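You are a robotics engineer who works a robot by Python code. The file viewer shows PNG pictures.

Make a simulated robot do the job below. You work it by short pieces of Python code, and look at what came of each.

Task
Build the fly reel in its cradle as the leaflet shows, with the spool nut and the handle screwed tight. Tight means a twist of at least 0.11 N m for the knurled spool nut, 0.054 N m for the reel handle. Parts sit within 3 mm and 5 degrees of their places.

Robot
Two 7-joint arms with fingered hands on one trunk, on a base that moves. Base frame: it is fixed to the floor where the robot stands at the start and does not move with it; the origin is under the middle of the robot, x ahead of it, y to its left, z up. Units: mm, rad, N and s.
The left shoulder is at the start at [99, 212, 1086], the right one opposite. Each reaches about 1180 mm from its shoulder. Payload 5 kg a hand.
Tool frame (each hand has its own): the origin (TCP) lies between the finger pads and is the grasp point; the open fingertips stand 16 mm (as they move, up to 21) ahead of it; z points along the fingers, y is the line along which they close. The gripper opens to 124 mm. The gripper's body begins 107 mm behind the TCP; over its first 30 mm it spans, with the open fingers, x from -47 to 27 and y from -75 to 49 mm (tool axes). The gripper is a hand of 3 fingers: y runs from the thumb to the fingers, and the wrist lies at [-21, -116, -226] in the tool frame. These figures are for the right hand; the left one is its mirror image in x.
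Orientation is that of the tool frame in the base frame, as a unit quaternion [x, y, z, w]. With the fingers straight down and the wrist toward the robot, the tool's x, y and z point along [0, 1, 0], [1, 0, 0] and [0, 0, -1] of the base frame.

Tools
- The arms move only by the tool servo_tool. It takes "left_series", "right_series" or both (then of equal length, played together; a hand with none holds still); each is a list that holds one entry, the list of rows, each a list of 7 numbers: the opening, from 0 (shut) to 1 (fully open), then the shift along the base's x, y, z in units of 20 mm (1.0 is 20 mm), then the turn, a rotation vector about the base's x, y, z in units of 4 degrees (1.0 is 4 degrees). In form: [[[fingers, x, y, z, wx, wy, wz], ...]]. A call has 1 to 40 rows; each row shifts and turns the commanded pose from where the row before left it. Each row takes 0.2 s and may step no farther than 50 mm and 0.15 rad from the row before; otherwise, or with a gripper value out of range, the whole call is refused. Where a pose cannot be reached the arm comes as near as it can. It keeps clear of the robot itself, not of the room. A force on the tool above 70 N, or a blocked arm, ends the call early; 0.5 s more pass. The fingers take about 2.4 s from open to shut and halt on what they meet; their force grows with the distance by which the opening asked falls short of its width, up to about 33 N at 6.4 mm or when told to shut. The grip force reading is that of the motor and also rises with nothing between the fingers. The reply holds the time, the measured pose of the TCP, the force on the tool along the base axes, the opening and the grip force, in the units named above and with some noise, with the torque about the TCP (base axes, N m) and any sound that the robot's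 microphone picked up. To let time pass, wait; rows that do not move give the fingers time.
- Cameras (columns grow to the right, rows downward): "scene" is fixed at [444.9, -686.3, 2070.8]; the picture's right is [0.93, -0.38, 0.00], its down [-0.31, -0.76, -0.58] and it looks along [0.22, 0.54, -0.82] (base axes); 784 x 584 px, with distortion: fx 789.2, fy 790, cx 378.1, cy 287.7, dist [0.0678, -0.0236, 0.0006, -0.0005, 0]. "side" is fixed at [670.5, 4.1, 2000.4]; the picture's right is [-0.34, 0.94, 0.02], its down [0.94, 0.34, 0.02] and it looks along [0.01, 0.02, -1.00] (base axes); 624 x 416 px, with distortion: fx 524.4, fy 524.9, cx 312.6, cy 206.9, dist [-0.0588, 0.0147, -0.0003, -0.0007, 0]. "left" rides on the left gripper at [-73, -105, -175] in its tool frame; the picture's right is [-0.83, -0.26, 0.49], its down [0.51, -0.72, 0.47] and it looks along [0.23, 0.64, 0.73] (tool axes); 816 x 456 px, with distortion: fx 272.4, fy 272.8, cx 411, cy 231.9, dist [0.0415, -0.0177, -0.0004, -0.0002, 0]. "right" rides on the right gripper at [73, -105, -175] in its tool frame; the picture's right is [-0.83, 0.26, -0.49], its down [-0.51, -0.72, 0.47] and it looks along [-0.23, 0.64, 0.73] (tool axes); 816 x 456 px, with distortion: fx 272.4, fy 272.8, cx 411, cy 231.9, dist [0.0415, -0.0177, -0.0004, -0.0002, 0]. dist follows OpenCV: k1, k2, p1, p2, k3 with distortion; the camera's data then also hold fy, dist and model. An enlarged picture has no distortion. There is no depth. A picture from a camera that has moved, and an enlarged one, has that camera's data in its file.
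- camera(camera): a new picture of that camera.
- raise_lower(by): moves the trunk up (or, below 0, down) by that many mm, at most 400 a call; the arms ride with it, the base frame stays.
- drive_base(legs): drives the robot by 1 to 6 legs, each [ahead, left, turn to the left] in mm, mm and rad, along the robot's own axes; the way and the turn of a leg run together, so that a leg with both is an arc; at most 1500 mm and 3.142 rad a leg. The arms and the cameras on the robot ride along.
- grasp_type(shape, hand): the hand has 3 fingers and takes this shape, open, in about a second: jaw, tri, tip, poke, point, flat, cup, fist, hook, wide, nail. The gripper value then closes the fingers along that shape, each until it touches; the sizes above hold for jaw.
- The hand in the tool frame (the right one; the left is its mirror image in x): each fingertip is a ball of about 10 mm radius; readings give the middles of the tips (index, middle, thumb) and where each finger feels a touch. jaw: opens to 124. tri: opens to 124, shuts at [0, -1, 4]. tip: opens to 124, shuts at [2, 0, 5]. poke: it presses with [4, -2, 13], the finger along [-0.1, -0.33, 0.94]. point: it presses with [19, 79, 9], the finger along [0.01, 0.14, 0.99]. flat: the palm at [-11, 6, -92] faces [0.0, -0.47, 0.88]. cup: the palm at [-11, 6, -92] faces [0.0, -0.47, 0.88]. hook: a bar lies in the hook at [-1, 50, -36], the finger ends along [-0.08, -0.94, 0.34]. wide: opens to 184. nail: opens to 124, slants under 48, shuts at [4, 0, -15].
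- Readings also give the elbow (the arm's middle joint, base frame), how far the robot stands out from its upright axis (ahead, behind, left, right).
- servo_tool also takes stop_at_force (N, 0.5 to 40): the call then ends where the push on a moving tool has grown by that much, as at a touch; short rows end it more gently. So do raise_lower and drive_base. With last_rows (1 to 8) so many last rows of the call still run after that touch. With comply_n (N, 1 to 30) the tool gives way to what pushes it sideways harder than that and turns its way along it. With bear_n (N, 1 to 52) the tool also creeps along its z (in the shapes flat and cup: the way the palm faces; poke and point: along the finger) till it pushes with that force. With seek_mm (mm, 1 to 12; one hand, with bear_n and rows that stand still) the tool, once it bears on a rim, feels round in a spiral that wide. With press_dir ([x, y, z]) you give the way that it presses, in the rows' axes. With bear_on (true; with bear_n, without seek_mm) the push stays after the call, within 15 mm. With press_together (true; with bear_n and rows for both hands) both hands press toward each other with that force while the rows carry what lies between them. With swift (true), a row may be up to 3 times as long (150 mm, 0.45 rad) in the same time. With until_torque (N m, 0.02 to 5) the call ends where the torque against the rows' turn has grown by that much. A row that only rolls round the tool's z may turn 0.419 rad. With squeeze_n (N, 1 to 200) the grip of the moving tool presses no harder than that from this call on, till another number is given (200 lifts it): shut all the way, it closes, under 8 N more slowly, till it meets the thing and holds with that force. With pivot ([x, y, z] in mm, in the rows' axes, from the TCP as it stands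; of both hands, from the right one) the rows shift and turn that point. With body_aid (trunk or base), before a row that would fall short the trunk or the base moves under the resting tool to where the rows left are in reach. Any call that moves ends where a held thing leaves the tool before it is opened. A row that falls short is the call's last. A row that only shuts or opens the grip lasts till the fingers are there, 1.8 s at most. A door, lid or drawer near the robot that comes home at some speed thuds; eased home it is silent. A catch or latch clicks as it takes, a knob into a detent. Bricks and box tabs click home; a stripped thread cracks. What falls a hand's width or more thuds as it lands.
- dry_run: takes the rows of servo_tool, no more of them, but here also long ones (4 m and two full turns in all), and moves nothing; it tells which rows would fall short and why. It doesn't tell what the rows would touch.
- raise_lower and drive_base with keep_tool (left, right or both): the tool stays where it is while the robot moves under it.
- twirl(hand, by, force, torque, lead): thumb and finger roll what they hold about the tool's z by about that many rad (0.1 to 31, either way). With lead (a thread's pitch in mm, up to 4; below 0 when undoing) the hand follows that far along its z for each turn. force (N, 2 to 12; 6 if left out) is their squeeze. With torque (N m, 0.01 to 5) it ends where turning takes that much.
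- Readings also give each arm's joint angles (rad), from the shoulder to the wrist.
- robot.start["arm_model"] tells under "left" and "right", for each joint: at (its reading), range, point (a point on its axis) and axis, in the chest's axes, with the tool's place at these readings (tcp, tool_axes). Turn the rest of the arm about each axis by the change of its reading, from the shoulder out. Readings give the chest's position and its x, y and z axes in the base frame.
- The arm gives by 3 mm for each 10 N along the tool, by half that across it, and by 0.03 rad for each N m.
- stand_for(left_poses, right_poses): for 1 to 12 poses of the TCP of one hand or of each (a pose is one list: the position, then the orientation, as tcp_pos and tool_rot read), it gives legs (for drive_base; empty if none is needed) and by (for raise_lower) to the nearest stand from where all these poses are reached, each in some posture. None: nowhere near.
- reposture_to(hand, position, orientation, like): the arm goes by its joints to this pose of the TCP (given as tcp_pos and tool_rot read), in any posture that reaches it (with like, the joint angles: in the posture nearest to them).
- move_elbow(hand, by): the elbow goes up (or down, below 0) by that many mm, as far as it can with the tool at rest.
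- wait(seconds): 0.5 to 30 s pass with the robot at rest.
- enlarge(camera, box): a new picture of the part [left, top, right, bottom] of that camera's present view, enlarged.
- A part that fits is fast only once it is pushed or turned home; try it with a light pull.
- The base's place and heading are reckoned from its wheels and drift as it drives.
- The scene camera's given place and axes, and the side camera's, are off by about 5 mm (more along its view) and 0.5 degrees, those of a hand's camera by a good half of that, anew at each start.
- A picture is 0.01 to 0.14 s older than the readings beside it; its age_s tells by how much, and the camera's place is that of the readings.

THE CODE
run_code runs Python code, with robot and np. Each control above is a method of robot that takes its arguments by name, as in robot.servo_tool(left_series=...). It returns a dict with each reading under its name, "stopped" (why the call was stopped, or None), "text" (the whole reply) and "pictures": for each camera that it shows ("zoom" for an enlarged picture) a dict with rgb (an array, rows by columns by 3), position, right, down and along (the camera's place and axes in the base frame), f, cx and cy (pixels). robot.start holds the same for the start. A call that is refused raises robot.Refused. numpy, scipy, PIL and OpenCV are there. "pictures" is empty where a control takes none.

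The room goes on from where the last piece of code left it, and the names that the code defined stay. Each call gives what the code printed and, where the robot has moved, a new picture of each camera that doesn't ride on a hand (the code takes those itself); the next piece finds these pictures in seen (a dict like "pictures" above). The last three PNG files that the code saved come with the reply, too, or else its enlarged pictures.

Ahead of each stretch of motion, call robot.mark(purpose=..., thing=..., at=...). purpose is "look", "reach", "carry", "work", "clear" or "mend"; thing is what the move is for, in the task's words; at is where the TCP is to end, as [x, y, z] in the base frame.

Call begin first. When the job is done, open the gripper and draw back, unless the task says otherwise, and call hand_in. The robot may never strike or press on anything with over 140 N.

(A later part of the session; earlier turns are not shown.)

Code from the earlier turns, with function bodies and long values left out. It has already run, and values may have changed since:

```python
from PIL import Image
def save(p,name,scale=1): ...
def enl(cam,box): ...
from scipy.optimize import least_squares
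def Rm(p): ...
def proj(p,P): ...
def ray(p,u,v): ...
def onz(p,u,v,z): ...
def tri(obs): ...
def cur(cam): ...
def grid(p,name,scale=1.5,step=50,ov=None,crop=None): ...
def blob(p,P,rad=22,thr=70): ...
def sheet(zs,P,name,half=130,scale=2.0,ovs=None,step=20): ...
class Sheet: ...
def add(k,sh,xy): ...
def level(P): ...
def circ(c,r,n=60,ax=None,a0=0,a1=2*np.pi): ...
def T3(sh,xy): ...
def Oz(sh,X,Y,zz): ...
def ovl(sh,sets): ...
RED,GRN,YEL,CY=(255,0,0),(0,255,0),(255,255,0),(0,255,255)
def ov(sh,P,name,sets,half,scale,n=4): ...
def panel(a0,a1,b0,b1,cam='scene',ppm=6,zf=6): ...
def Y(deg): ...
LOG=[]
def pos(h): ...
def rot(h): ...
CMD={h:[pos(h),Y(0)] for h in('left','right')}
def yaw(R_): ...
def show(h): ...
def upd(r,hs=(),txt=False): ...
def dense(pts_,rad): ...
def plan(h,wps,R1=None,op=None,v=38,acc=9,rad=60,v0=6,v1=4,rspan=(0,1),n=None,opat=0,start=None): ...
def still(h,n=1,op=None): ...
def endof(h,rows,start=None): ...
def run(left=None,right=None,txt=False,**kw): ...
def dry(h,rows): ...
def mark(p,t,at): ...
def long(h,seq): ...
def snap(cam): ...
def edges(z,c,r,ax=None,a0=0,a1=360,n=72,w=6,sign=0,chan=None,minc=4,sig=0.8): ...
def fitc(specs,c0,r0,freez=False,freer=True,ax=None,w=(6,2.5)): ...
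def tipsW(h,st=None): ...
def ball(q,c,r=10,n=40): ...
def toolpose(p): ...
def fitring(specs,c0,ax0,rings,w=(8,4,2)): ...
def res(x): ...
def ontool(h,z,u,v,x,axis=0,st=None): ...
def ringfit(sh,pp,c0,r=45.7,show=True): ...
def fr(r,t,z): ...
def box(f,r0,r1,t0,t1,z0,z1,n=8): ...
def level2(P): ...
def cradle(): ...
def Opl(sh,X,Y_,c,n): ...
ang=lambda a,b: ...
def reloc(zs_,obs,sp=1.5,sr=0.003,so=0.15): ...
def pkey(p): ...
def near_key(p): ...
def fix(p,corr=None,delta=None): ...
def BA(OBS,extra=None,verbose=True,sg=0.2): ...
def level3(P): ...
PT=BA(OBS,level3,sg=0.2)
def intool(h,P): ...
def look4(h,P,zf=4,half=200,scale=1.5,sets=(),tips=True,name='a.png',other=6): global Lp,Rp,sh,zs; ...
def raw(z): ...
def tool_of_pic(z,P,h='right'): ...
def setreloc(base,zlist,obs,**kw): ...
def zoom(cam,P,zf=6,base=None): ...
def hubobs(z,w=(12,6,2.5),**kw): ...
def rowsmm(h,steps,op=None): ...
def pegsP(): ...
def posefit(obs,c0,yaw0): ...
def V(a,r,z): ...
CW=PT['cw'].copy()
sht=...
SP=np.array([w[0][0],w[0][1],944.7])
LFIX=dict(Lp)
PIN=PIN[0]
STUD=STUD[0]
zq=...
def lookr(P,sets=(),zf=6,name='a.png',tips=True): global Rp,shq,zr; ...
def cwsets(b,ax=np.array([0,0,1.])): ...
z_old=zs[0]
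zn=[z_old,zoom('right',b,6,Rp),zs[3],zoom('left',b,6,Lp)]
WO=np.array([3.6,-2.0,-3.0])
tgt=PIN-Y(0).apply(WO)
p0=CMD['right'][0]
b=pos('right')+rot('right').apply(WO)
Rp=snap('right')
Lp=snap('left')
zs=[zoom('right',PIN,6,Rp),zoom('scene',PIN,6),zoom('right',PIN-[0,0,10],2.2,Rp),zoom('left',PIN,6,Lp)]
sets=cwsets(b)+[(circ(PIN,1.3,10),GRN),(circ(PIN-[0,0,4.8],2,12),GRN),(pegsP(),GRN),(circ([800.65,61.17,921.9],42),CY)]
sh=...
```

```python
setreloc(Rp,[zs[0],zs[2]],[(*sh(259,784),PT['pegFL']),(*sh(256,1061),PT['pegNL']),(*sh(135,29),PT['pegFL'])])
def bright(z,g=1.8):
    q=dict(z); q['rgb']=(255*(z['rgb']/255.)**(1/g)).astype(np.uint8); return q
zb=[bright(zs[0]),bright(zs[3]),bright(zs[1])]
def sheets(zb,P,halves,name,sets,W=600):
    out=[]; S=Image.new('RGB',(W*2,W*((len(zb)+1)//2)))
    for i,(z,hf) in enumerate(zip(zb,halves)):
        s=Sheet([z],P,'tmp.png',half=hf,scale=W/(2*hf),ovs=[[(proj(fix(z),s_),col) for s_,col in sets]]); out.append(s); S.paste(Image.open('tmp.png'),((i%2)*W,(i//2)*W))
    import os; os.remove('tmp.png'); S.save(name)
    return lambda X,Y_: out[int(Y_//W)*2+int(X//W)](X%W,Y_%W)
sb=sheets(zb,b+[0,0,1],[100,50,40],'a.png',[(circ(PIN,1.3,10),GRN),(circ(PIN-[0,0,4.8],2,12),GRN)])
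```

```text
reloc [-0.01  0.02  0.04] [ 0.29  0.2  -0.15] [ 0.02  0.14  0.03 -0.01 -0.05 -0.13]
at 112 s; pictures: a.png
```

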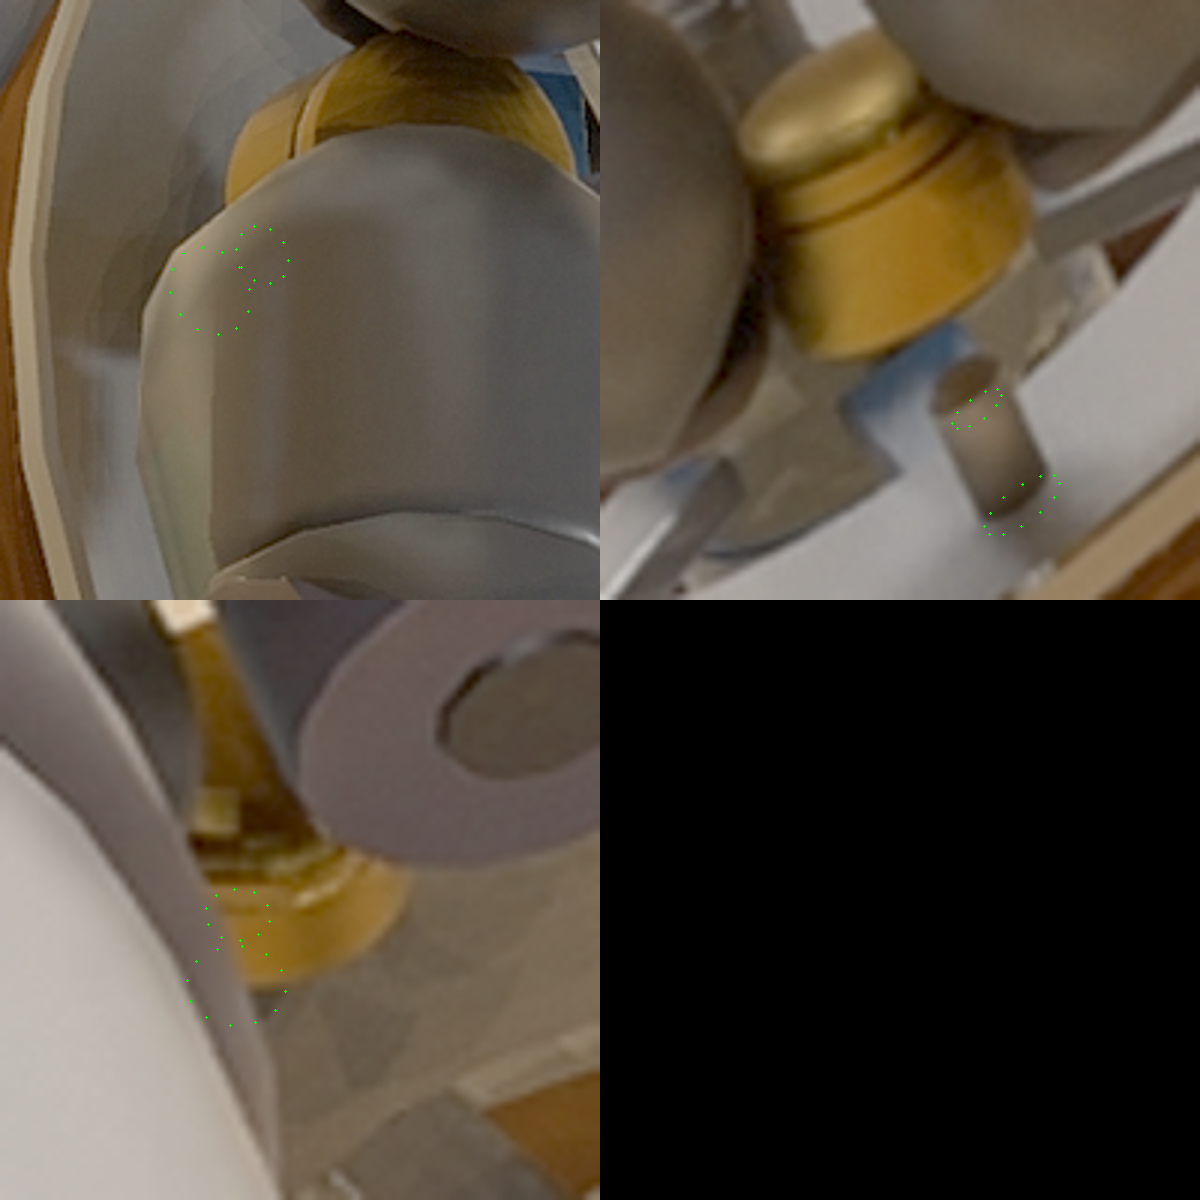

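```python
sq=Sheet(zq,[PIN,PIN,STUD,CW,CW,CW],None,half=66.7,scale=3,cols=3)
w=tri([(fix(z),u,v) for z,u,v in[sht(471,314),sq(578,159)]]); print('pin',w)
w2=tri([(fix(z),u,v) for z,u,v in[sht(174,311),sq(979,166)]]); print('stud',w2)
PIN=np.r_[Oz(sht,471,314,927.8)[:2]*.6+w[0][:2]*.4,927.8]; print(PIN)
zl=zs[3]; old=dict(zl['reloc'])
setreloc(Lp,[zl,zb[1]],[(*sb(967,385),PIN),(*sb(1012,490),PIN-[0,0,5.9]),(*sh(1140,926),PT['pegNL']),(*sh(844,684),PT['screw']),(*sh(814,745),SP),(*sh(828,1164),PT['pegFL'])]); LFIX=dict(Lp)
def cylfit(items,c0,r=6.2,tilt=True):
    """items: (z,u,v,h) edge points on circles h above the bottom"""
    RY=[ray(fix(z),u,v) for z,u,v,h in items]; O=np.array([o for o,d in RY]);D=np.array([d for o,d in RY]); H=np.array([i[3] if np.isscalar(i[3]) else i[3][0] for i in items]); RR=np.array([r if np.isscalar(i[3]) else i[3][1] for i in items])
    def res(x):
        n_=np.array([x[3],x[4],1]); n_/=np.linalg.norm(n_); cc=x[:3]+H[:,None]*n_
        tt=((cc-O)@n_)/(D@n_); X=O+D*tt[:,None]-cc; rr=np.linalg.norm(X,axis=1); u_=X/rr[:,None]
        t_=np.cross(n_,u_); m=np.cross(D,t_); m/=np.linalg.norm(m,axis=1)[:,None]
        return np.r_[(rr-RR)*np.abs((u_*m).sum(1)),x[3:]*(1.0 if tilt else 100)]
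    s=least_squares(res,[*c0,0,0],loss='soft_l1',f_scale=.2); n_=np.array([*s.x[3:],1]); print(s.x[:3],s.x[3:].round(3).tolist(),s.fun.round(2)); return s.x[:3],n_/np.linalg.norm(n_)
it=[(*sb(*p),0) for p in[(227,200),(232,160),(247,122),(812,354),(850,360),(900,345),(950,317),(1000,270),(1030,228),(1032,200),(245,988),(290,986),(345,961),(390,920),(410,880)]]
it+=[(*sb(*p),5.2) for p in[(294,150),(302,110),(785,230),(840,215),(900,184),(950,150),(975,120)]]
bb,ax=cylfit(it,b); print('bottom - pin',bb-PIN,'in tool',intool('right',bb))
sb=sheets(zb,b+[0,0,1],[100,50,40],'a.png',[(circ(PIN,1.3,10),GRN),(circ(PIN-[0,0,5.9],2,12),GRN),(circ(bb,6.2,30,ax=ax),RED),(circ(bb+5.2*ax,6.2,30,ax=ax),CY),(circ(bb+8*ax,6.0,30,ax=ax),YEL)])
```

```text
pin (array([789.17,  92.9 , 928.5 ]), array([0.11, 0.11]))
stud (array([811.25,  28.83, 929.52]), array([0.08, 0.08]))
[789.15  92.95 927.8 ]
reloc [ 0.14 -0.03 -0.03] [-1.69  1.4   0.15] [-0.14 -0.73  0.36 -0.11 -0.12  0.32  0.04 -0.04 -0.17  0.27  0.05  0.31]
[790.21  93.27 931.33] [0.022, -0.468] [ 0.24  0.03 -0.29  0.41  0.04  0.53  0.62  0.12  0.31  1.14  0.09  0.06 -0.06  0.12  0.25  1.55  1.42  0.12 -0.22 -0.01 -0.02  0.09  0.02 -0.47]
bottom - pin [1.06 0.32 3.53] in tool [ 3.77 -1.29 -2.32]
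at 112 s; pictures: a.png
```

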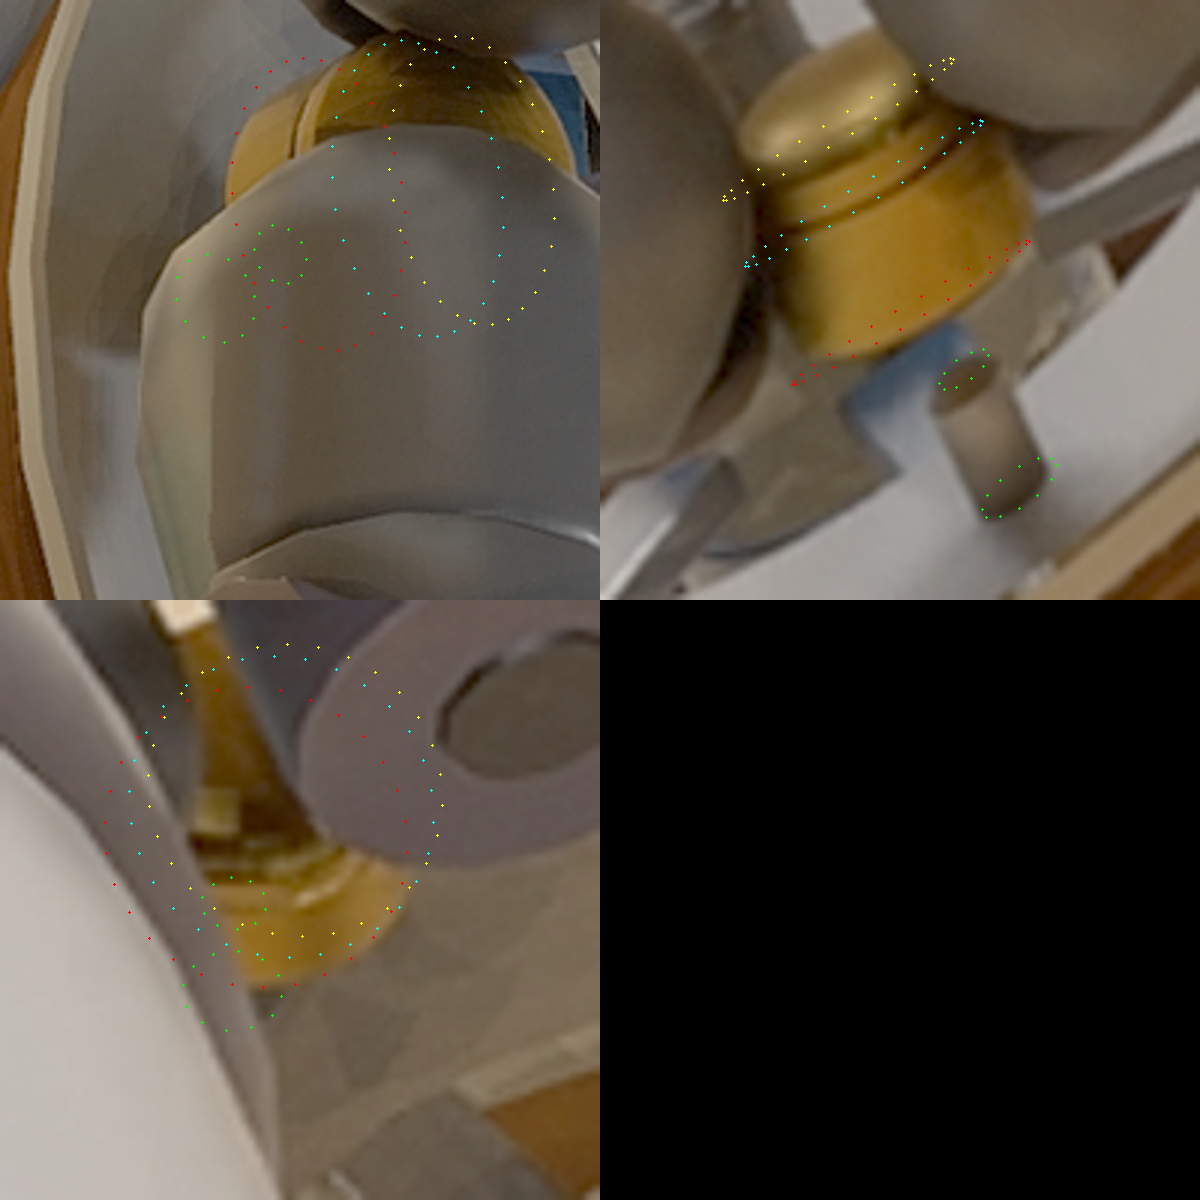

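```python
def cylfit(items,c0,r0=6.4,hs=None,st=0.1,freer=True):
    """items: (z,u,v,key); hs: key->(h,dr,free)"""
    fk=[k for k in hs if hs[k][2]]; Q=[fix(z) for z,*_ in items]
    def un(x):
        n_=np.array([x[3],x[4],1]); n_/=np.linalg.norm(n_); H={k:hs[k][0] for k in hs}; H.update(dict(zip(fk,x[6:]))); return n_,H
    def res(x):
        n_,H=un(x); out=[]; r=x[5] if freer else r0; cache={}
        for (z,u,v,k),q in zip(items,Q):
            kk=(id(z),k)
            if kk not in cache: cache[kk]=proj(q,circ(x[:3]+H[k]*n_,r+hs[k][1],180,ax=n_))
            U=cache[kk]; i=np.argmin(((U-[u,v])**2).sum(1)); t=U[(i+1)%180]-U[i-1]; t/=np.linalg.norm(t); e=np.array([u,v])-U[i]
            out.append((t[0]*e[1]-t[1]*e[0])*((x[:3]-q['position'])@q['along'])/q['f'])
        return np.r_[out,x[3:5]/st*0.15,(x[5]-r0)*.3,[(H[k]-hs[k][0])*.2 for k in fk]]
    s=least_squares(res,[*c0,0,0,r0]+[hs[k][0] for k in fk],loss='soft_l1',f_scale=.2,diff_step=None,x_scale=[1,1,1,.1,.1,1]+[1]*len(fk)); n_,H=un(s.x)
    print(s.x[:3],n_.round(3).tolist(),'r',s.x[5].round(2),H,s.fun.round(2)); return s.x[:3],n_,s.x[5],H
setreloc(Lp,[zl,zb[1]],[(*sb(967,385),PIN-[0,0,.4]),(*sb(1012,490),PIN-[0,0,5.9])]*2+[(*sh(1140,926),PT['pegNL']),(*sh(844,684),PT['screw']),(*sh(814,745),SP)]); LFIX=dict(Lp)
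it=[(*sb(*p),'b') for p in[(227,200),(232,160),(247,122),(812,354),(850,360),(900,345),(950,317),(1000,270),(1030,228),(1032,200),(245,988),(290,986),(345,961),(390,920),(410,880)]]
it+=[(*sb(*p),'g') for p in[(294,150),(302,110),(318,75),(785,230),(840,215),(900,184),(950,150),(975,120),(290,905),(340,882),(230,905)]]
it+=[(*sb(*p),'t') for p in[(570,165),(555,115),(520,70)]]
bb,ax,r_,H=cylfit(it,b+[0,-1,1],hs={'b':(0,0,False),'g':(5.5,0,True),'t':(8,-0.2,True)}); print('bottom - pin',bb-PIN,'in tool',intool('right',bb))
sb=sheets(zb,b+[0,0,1],[100,50,40],'a.png',[(circ(PIN-[0,0,.4],1.3,10),GRN),(circ(PIN-[0,0,5.9],2,12),GRN),(circ(bb,r_,30,ax=ax),RED),(circ(bb+H['g']*ax,r_,30,ax=ax),CY),(circ(bb+H['t']*ax,r_-.2,30,ax=ax),YEL)])
```

```text
reloc [ 0.13 -0.11 -0.02] [-1.43 -0.28 -0.5 ] [-0.07 -0.27  0.26 -0.03 -0.07 -0.27  0.26 -0.03 -0.06  0.35  0.04 -0.03 -0.34  0.29]
[789.65  91.84 932.27] [-0.093, -0.03, 0.995] r 6.36 {'b': 0, 'g': np.float64(5.882791324075319), 't': np.float64(7.874340162345429)} [-0.11 -0.06  0.07 -0.28  0.12  0.19  0.14 -0.12 -0.11  0.01  0.03  0.11 -0.04 -0.06 -0.06 -0.05  0.04  0.23 -0.07 -0.07 -0.06  0.1   0.03  0.14  0.07 -0.09
 -0.1   0.05  0.04 -0.14 -0.05 -0.01  0.08 -0.03]
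bottom - pin [ 0.5  -1.11  4.47] in tool [ 2.35 -1.86 -3.26]
at 112 s; pictures: a.png
```

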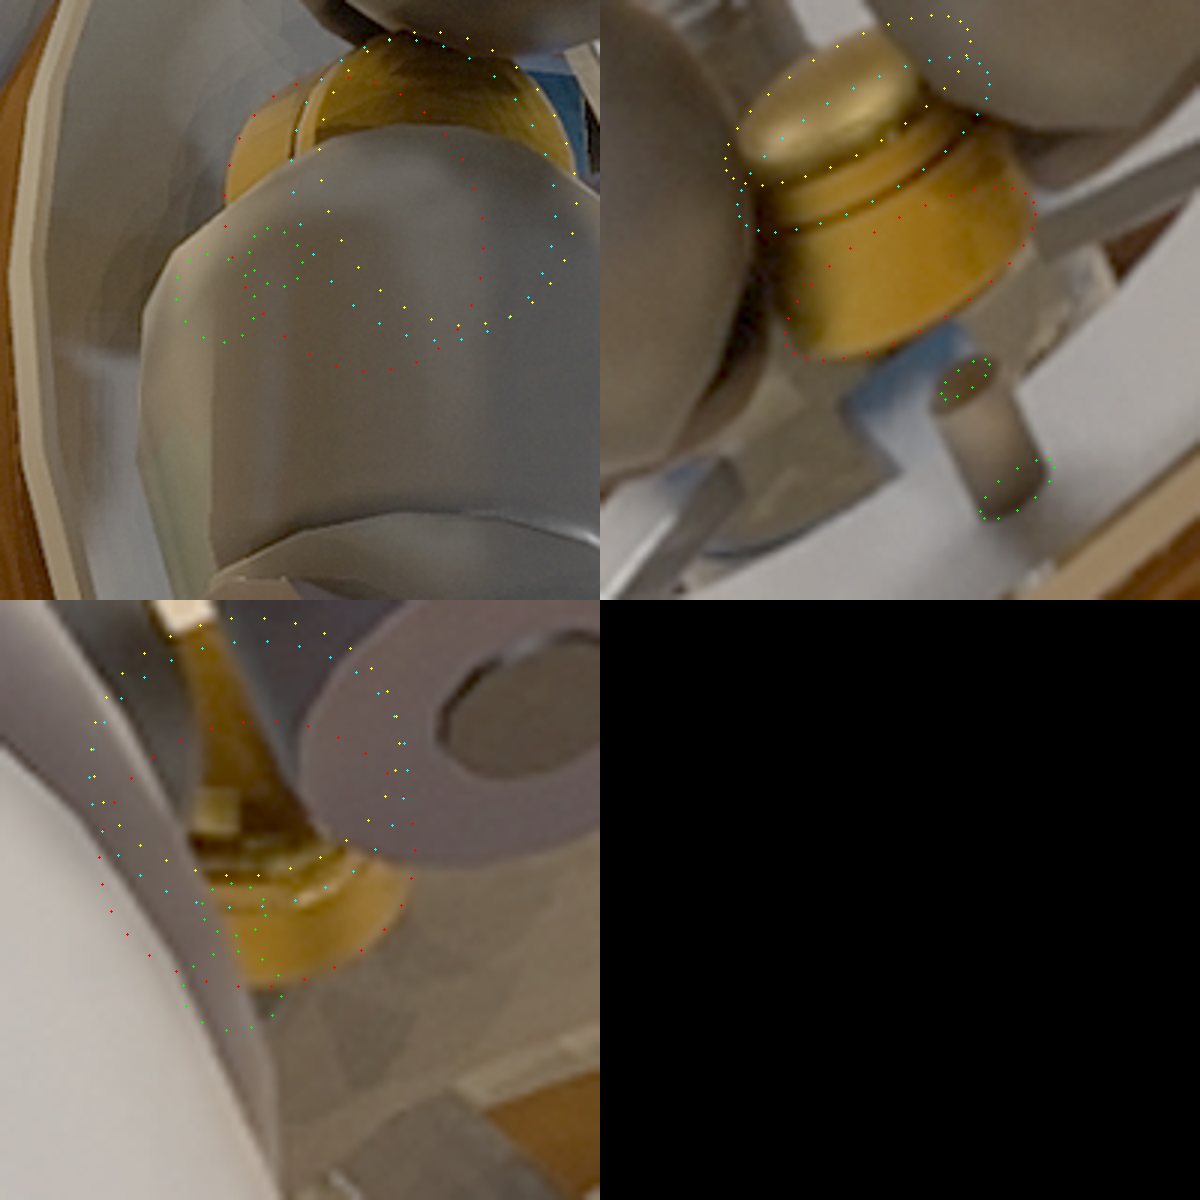

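```python
WO=intool('right',bb); AXT=rot('right').inv().apply(ax); R_CW=r_; H_CW=H
st=np.array([-0.5-0.25,1.1-0.05,-2.6,-1.2,4.3,0])/3
run(right=rowsmm('right',[st]*3))
def cwlook(name='a.png'):
    global Rp,Lp,zs,zb,sb,b,axp
    b=pos('right')+rot('right').apply(WO); axp=rot('right').apply(AXT); print('pred bottom - pin',b-PIN,axp)
    Rp=snap('right'); Lp=snap('left'); Lp['reloc']=LFIX['reloc']
    zs=[zoom('right',PIN,6,Rp),zoom('left',PIN,6,Lp),zoom('scene',PIN,6),zoom('right',PIN-[0,0,10],2.2,Rp)]
    zb=[bright(z) for z in zs]
    sb=sheets(zb,b+[0,0,1],[100,50,40,200],name,[(circ(PIN-[0,0,.4],1.3,10),GRN),(circ(PIN-[0,0,5.9],2,12),GRN),(pegsP(),GRN),(circ(b,R_CW,30,ax=axp),RED),(circ(b+H_CW['g']*axp,R_CW,30,ax=axp),CY)])
cwlook()
```

```text
t 112.5 stopped: None {'right_touch': [[3.2, 3.8, -8.7], None, [2.7, -8.9, -7.2]], "right joints allow a turn about the tool's z of": [5.236, -0.873]}
right pos [790.9  90.5 926.3] cmd-meas [-0.5 -0.4  2.1] yaw -0.11 zax [-0.0749, -0.0155, -0.9971] F [-0.5, -0.6, 0.0] M [0.0, -0.02, 0.01] gap 5.3 gf 2.7
   tips [[5.7, 11.1, -14.2], [-12.7, -4.4, -64.4], [2.9, -16.5, -15.6]] q [2.271, 0.363, -1.506, 1.696, -2.053, 1.529, -1.817] elbow [558.4, -348.4, 1125.6]
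pred bottom - pin [ 0.14 -0.04  1.85] [-0.02 -0.01  1.  ]
at 113 s; pictures: scene, side, a.png
```

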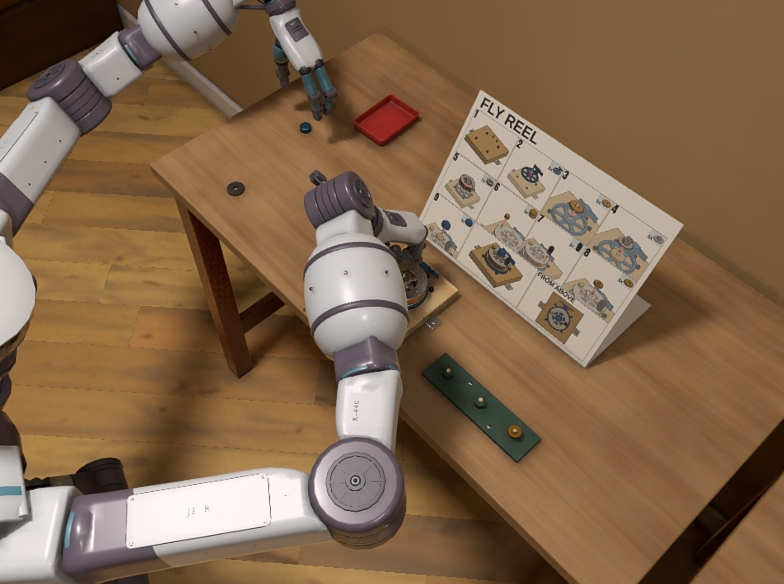

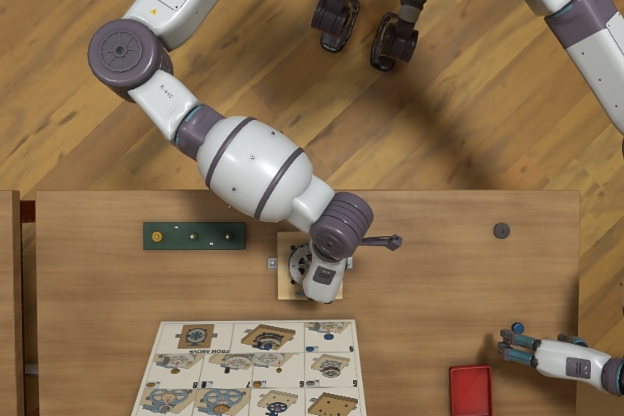

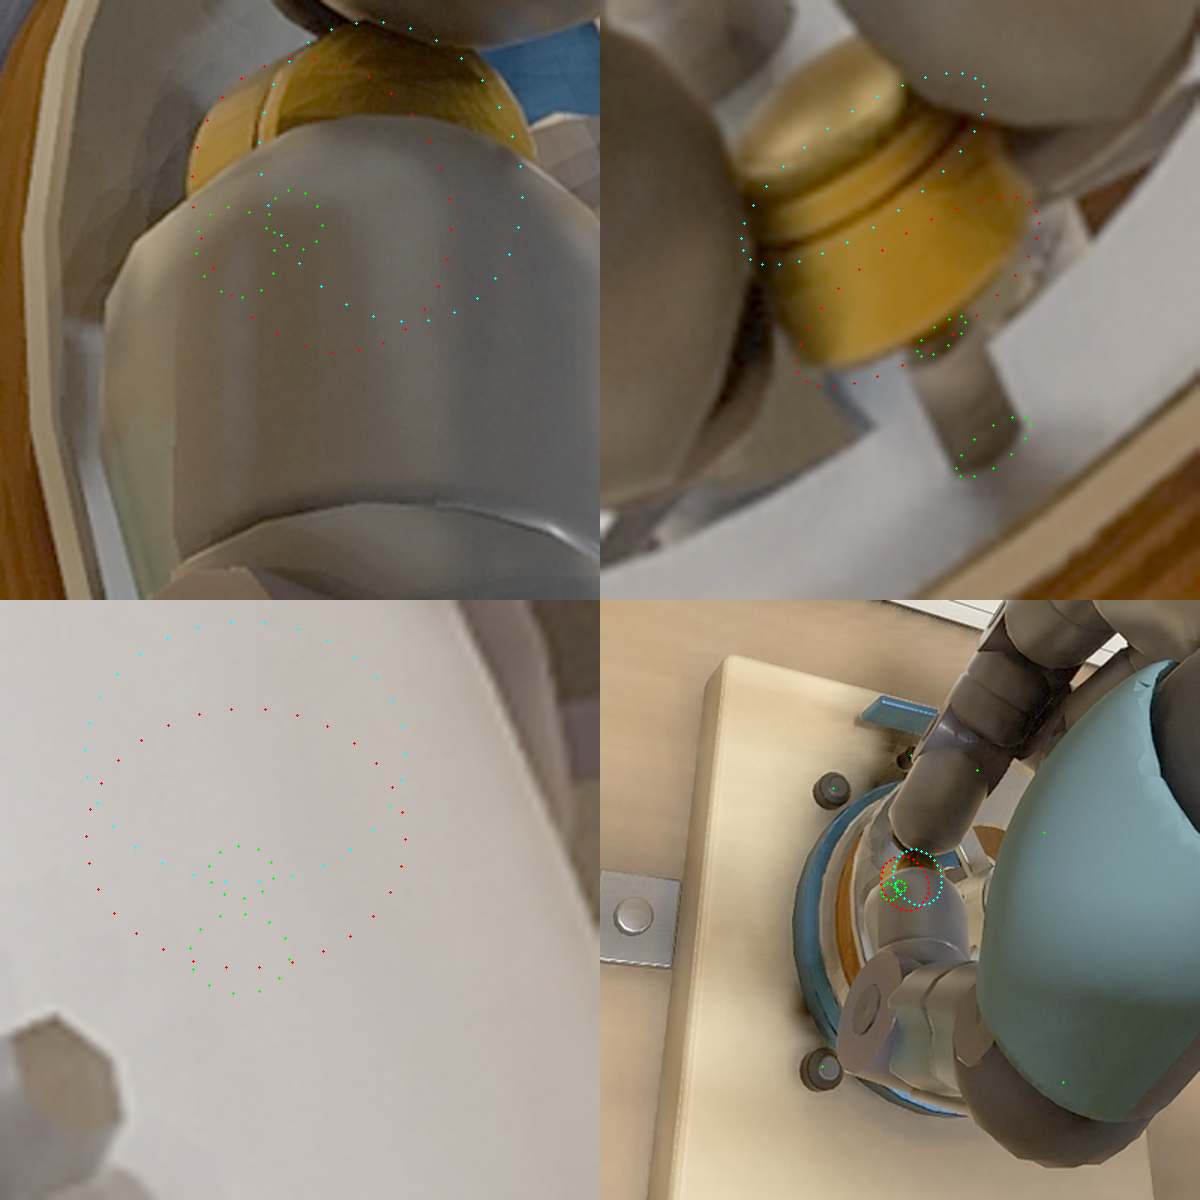

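```python
setreloc(Rp,[zs[0],zs[3],zb[0],zb[3]],[(*sb(832,790),PT['pegFL']),(*sb(821,1069),PT['pegNL'])])
it=[(*sb(*p),'b') for p in[(187,190),(192,150),(210,113),(235,86),(812,363),(850,367),(900,350),(950,318),(1000,268),(1028,222),(1028,198)]]
it+=[(*sb(*p),'g') for p in[(254,135),(262,95),(280,65),(785,246),(840,226),(900,188),(950,145)]]
it+=[(*sb(*p),'t') for p in[(533,150),(518,105),(485,62)]]
bb,ax,r_,H=cylfit(it,b+[0,0,.5],R_CW,hs={'b':(0,0,False),'g':(H_CW['g'],0,False),'t':(H_CW['t'],-0.2,False)},freer=False,st=0.05); print('bottom - pin',bb-PIN,'in tool',intool('right',bb))
```

```text
reloc [-0.01  0.02  0.04] [ 0.56 -0.15  0.23] [-0.02 -0.    0.03 -0.  ]
[789.16  93.14 930.69] [-0.033, 0.015, 0.999] r 6.36 {'b': 0, 'g': np.float64(5.882791324075319), 't': np.float64(7.874340162345429)} [-0.02  0.01 -0.03 -0.03 -0.2   0.06  0.13  0.08 -0.05 -0.06 -0.18 -0.1   0.03  0.05  0.   -0.06 -0.08  0.07 -0.08 -0.02 -0.07 -0.1   0.04  0.  ]
bottom - pin [0.01 0.19 2.89] in tool [ 2.57 -2.07 -4.29]
at 113 s; pictures: none, as the robot has not moved
```

```python
WO=intool('right',bb); AXT=rot('right').inv().apply(ax); z0=pos('right')[2]
run(right=rowsmm('right',[(0,-0.1,-1.5),(0,0,-1.2)]+[(0,0,-1)]*7),stop_at_force=2.5)
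print('went',z0-pos('right')[2]); cwlook()
```

```text
t 114.5 stopped: None {'right_touch': [[3.0, 3.8, -7.3], None, [3.3, -9.4, -8.2]], "right joints allow a turn about the tool's z of": [5.411, -0.873]}
right pos [791.4  90.6 918.3] cmd-meas [-1.  -0.6  0.4] yaw 0.05 zax [-0.0749, -0.0156, -0.9971] F [-0.6, 1.2, 1.0] M [0.02, 0.0, 0.03] gap 5.8 gf 3.3
   tips [[5.7, 11.1, -14.2], [-12.7, -4.4, -64.4], [2.9, -16.5, -15.6]] q [2.26, 0.365, -1.511, 1.702, -2.063, 1.522, -1.812] elbow [556.6, -349.6, 1118.2]
went 8.0
pred bottom - pin [ 0.5   0.29 -5.11] [-0.03  0.01  1.  ]
at 115 s; pictures: scene, side, a.png
```

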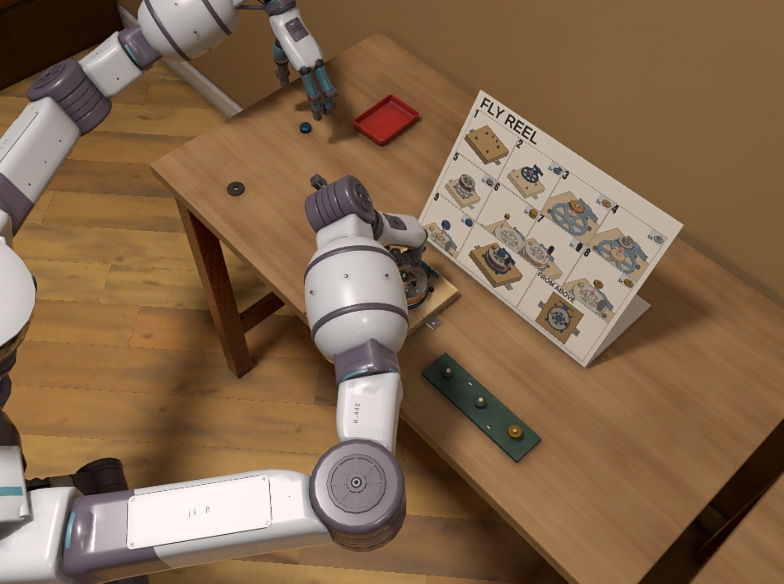

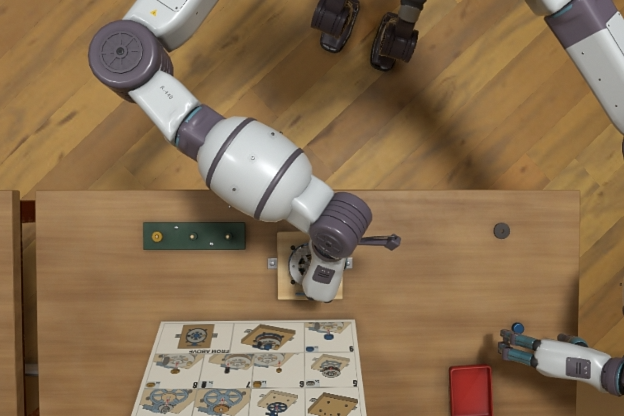

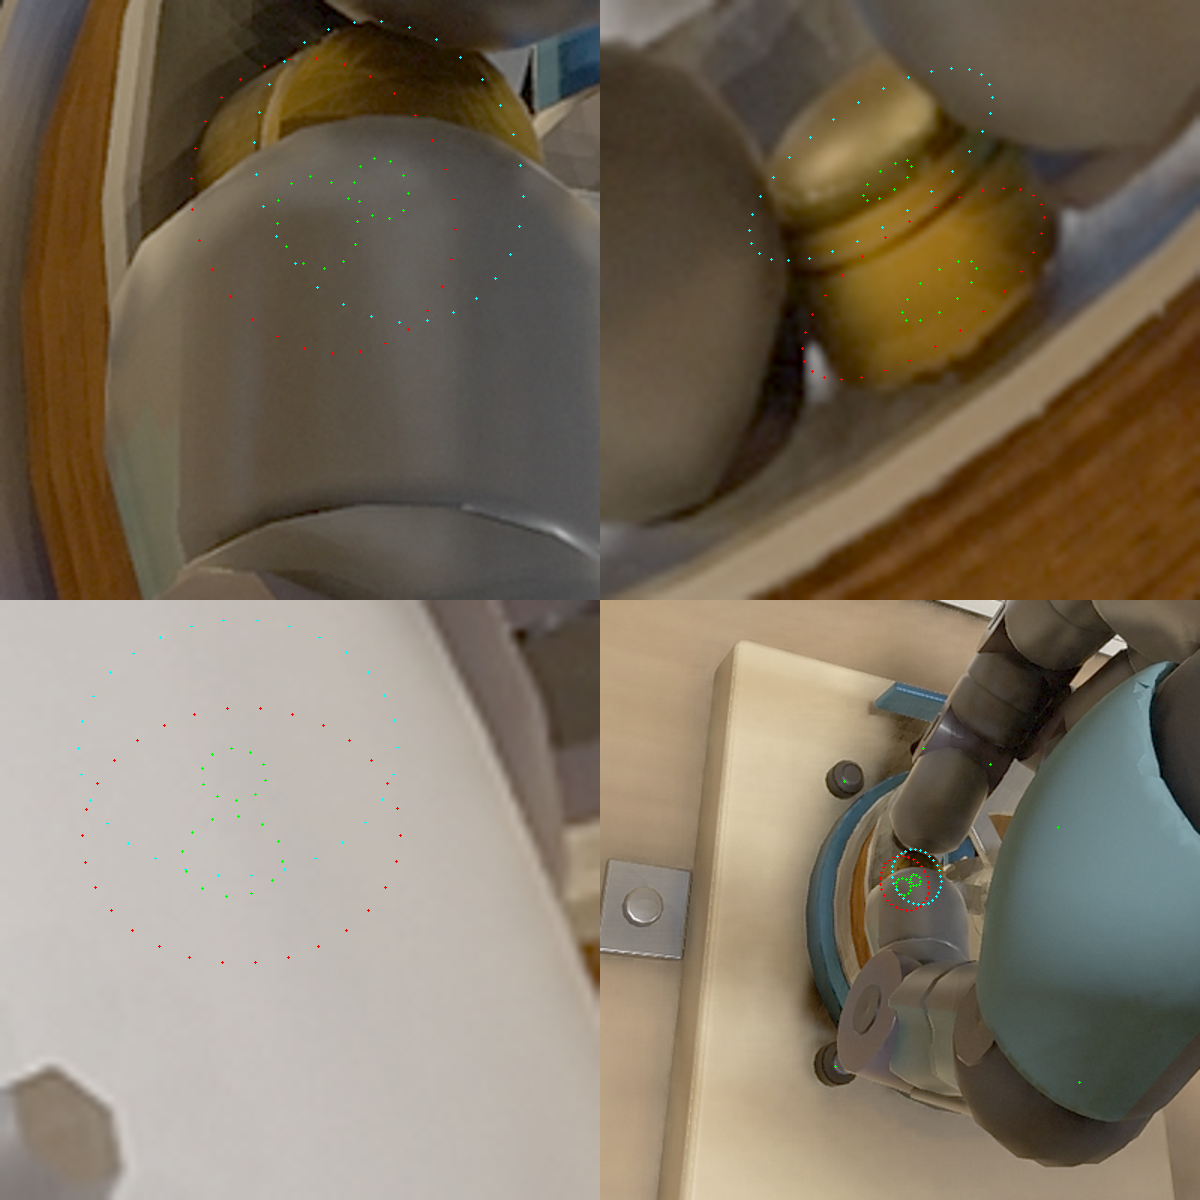

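```python
print(LOG[-1][-400:])
setreloc(Rp,[zs[0],zs[3],zb[0],zb[3]],[(*sb(845,779),PT['pegFL']),(*sb(835,1064),PT['pegNL'])])
it=[(*sb(*p),'b') for p in[(197,180),(200,145),(217,112),(240,86),(870,392),(930,372),(990,330),(1040,275),(1056,235)]]
it+=[(*sb(*p),'g') for p in[(258,135),(264,95),(282,65),(800,271),(850,258),(900,232),(950,195)]]
it+=[(*sb(*p),'t') for p in[(538,150),(522,105),(490,62)]]
bb,ax,r_,H=cylfit(it,b,R_CW,hs={'b':(0,0,False),'g':(H_CW['g'],0,False),'t':(H_CW['t'],-0.2,False)},freer=False,st=0.05); print('bottom - pin',bb-PIN)
zl=zoom('left',PIN,6,Lp)
sb2=sheets([bright(zl)],PIN-[0,0,8],[170],'a.png',[(circ([800.65,61.17,921.9],42),CY),(circ(SP,2,10),GRN),(circ(bb,R_CW,30,ax=ax),RED)],W=900)
```

```text
: [2.26, 0.365, -1.511, 1.702, -2.063, 1.522, -1.812]
right_elbow: [556.6, -349.6, 1118.2]
right joints allow a turn about the tool's z of: [5.411, -0.873]
trunk travel left (down, up): [-276.0, 288.0]
robot x, y, heading: [0.0, 0.6, -0.0]
stands out: [861.0, 297.0, 755.0, 421.0]
chest position: [82.4, 0.4, 1099.1]
chest axes: [[0.8084, 0.0, -0.5887], [0.0, 1.0, -0.0001], [0.5887, 0.0001, 0.8084]]
reloc [-0.01  0.04  0.07] [-0.25 -0.45 -0.76] [-0.05  0.02  0.05 -0.02]
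[789.31  92.62 921.69] [-0.014, 0.011, 1.0] r 6.36 {'b': 0, 'g': np.float64(5.882791324075319), 't': np.float64(7.874340162345429)} [-0.22 -0.06 -0.08 -0.01  0.15  0.19  0.1   0.04 -0.08 -0.03  0.15  0.13 -0.09 -0.15 -0.13 -0.04 -0.06 -0.04 -0.06 -0.04  0.03  0.  ]
bottom - pin [ 0.16 -0.33 -6.11]
at 115 s; pictures: a.png
```

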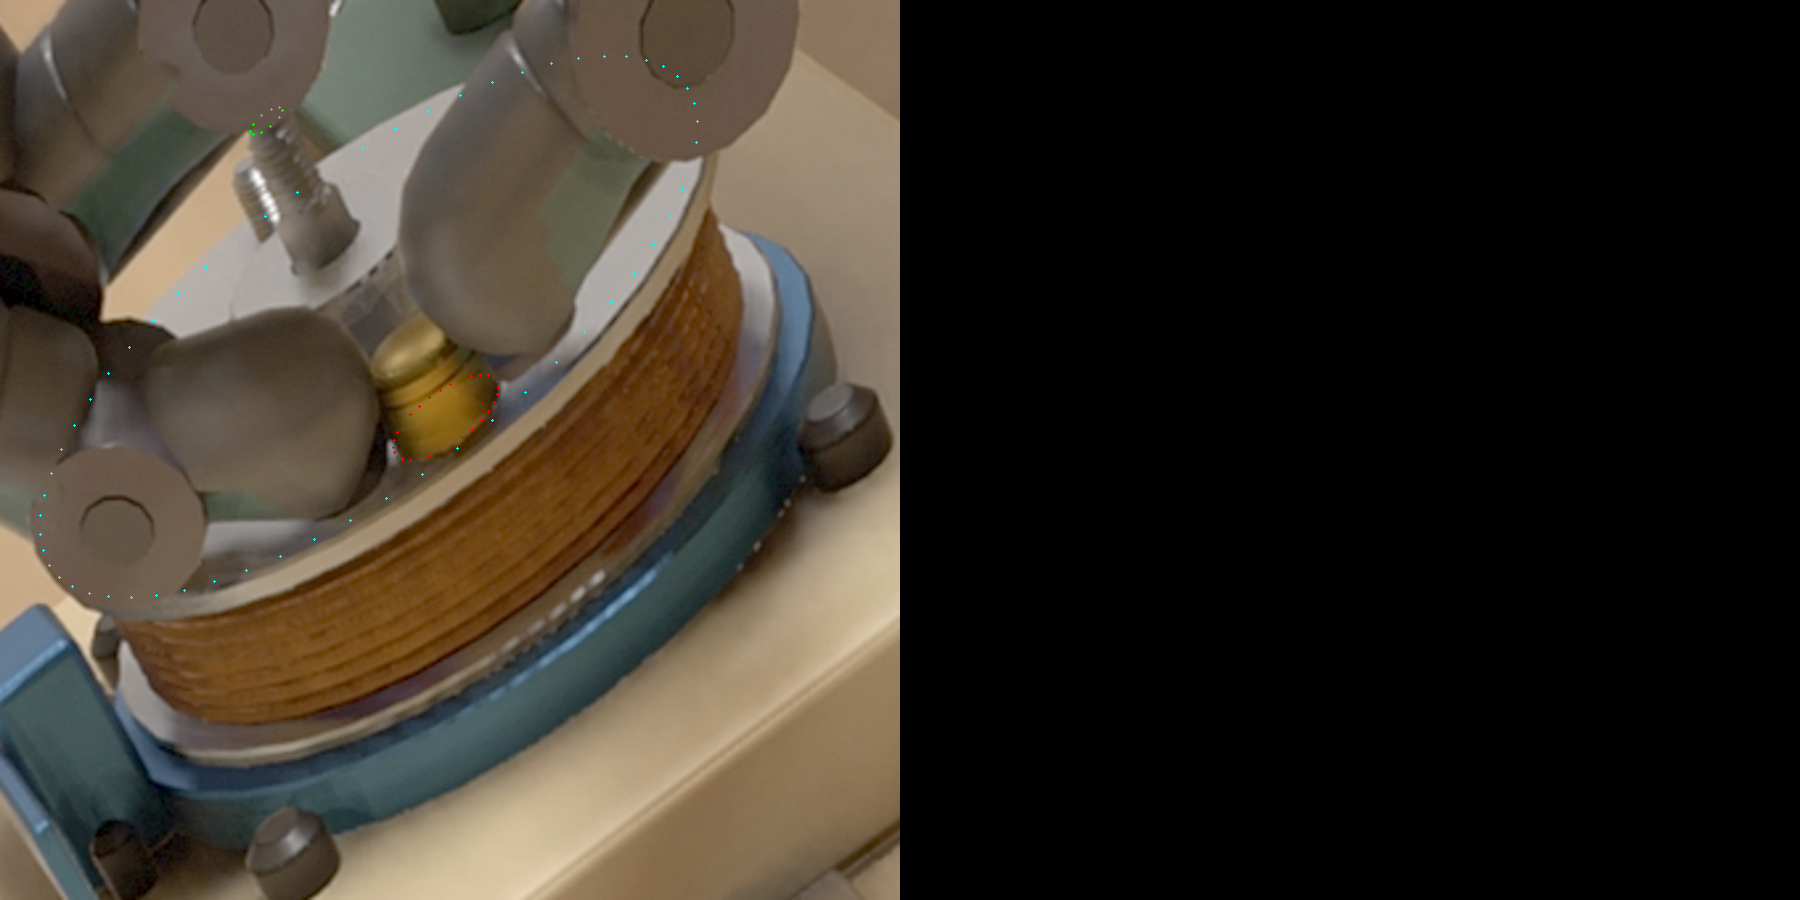

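```python
mark('work','counterweight',[791,91,927])
run(right=rowsmm('right',[(0,0,0),(0,0,0.5),(0,0,4,0.4,-1.4,0),(-0.3,-0.6,5,0.4,-1.5,0)],op=0.13)+rowsmm('right',[(-0.3,-0.6,2.5,0.4,-1.4,0),(0,0,0),(0,0,0)],op=0.02))
CWP=np.array([789.2,92.9,921.9])
print('cw top in tool',intool('right',CWP+[0,0,9]))
Rp=snap('right'); Lp=snap('left'); Lp['reloc']=LFIX['reloc']
sb2=sheets([bright(zoom('left',PIN,6,Lp)),bright(zoom('right',PIN,6,Rp))],PIN,[100,200],'a.png',[(circ([800.65,61.17,921.9],42),CY),(circ(CWP,R_CW,30),RED),(circ(CWP+[0,0,5.9],R_CW,30),GRN)])
```

```text
t 117.3 stopped: None {'left_mean force': [-0.04, 0.08, 0.18], 'right_mean force': [0.07, -0.05, -0.16], "right joints allow a turn about the tool's z of": [5.236, -0.873], 'heard': 'snap'}
right pos [790.4  88.3 929.9] cmd-meas [-0.6  0.5  0.8] yaw 0.00 zax [-0.0014, 0.0014, -1.0] F [0.4, -0.7, -0.2] M [0.02, 0.0, 0.0] gap 3.9 gf 0.1
   tips [[6.1, 10.1, -15.2], [-13.1, -5.3, -57.4], [2.4, -12.7, -17.5]] q [2.269, 0.384, -1.515, 1.756, -2.126, 1.508, -1.766] elbow [553.2, -356.5, 1123.4]
cw top in tool [ 4.6  -1.2  -0.99]
at 117 s; pictures: scene, side, a.png
```

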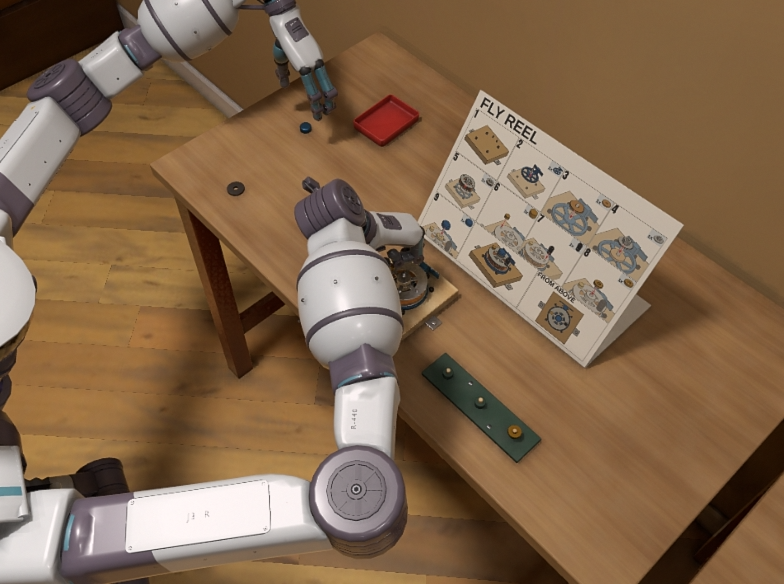

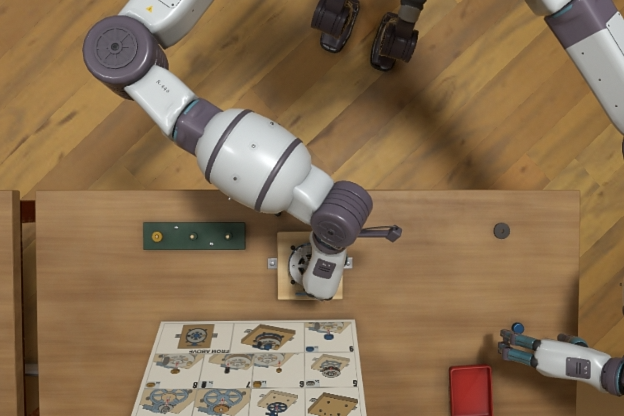

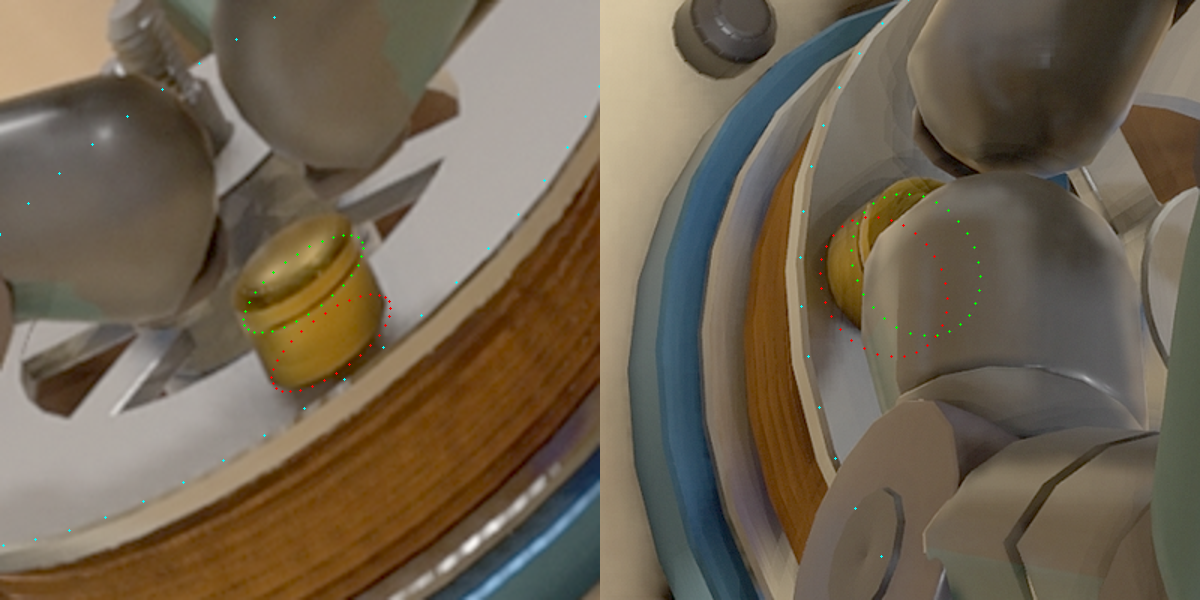

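```python
run(right=rowsmm('right',[(0,0.5,-2),(0,0,-1)],op=0.0)+still('right',7,0.0),bear_n=9,squeeze_n=12)
Rp=snap('right'); Lp=snap('left'); Lp['reloc']=LFIX['reloc']
sb2=sheets([bright(zoom('left',PIN,6,Lp)),bright(zoom('right',PIN,6,Rp))],PIN,[100,200],'a.png',[(circ([800.65,61.17,921.9],42),CY),(circ(CWP,R_CW,30),RED),(circ(CWP+[0,0,5.9],R_CW,30),GRN)])
```

```text
t 119.2 stopped: None {'left_mean force': [0.0, 0.23, -0.02], 'right_mean force': [0.88, -0.07, 9.28], "right joints allow a turn about the tool's z of": [5.236, -0.873]}
right pos [790.1  88.6 923.8] cmd-meas [0. 0. 0.] yaw -0.00 zax [0.0028, 0.0028, -1.0] F [0.0, -0.5, 10.1] M [0.02, -0.02, 0.01] gap 0.0 gf 11.8
   tips [[6.7, 6.2, -16.2], [-12.8, -2.9, -71.3], [3.1, -8.1, -17.1]] q [2.262, 0.384, -1.52, 1.758, -2.138, 1.501, -1.761] elbow [554.8, -358.4, 1117.2]
at 119 s; pictures: scene, side, a.png
```

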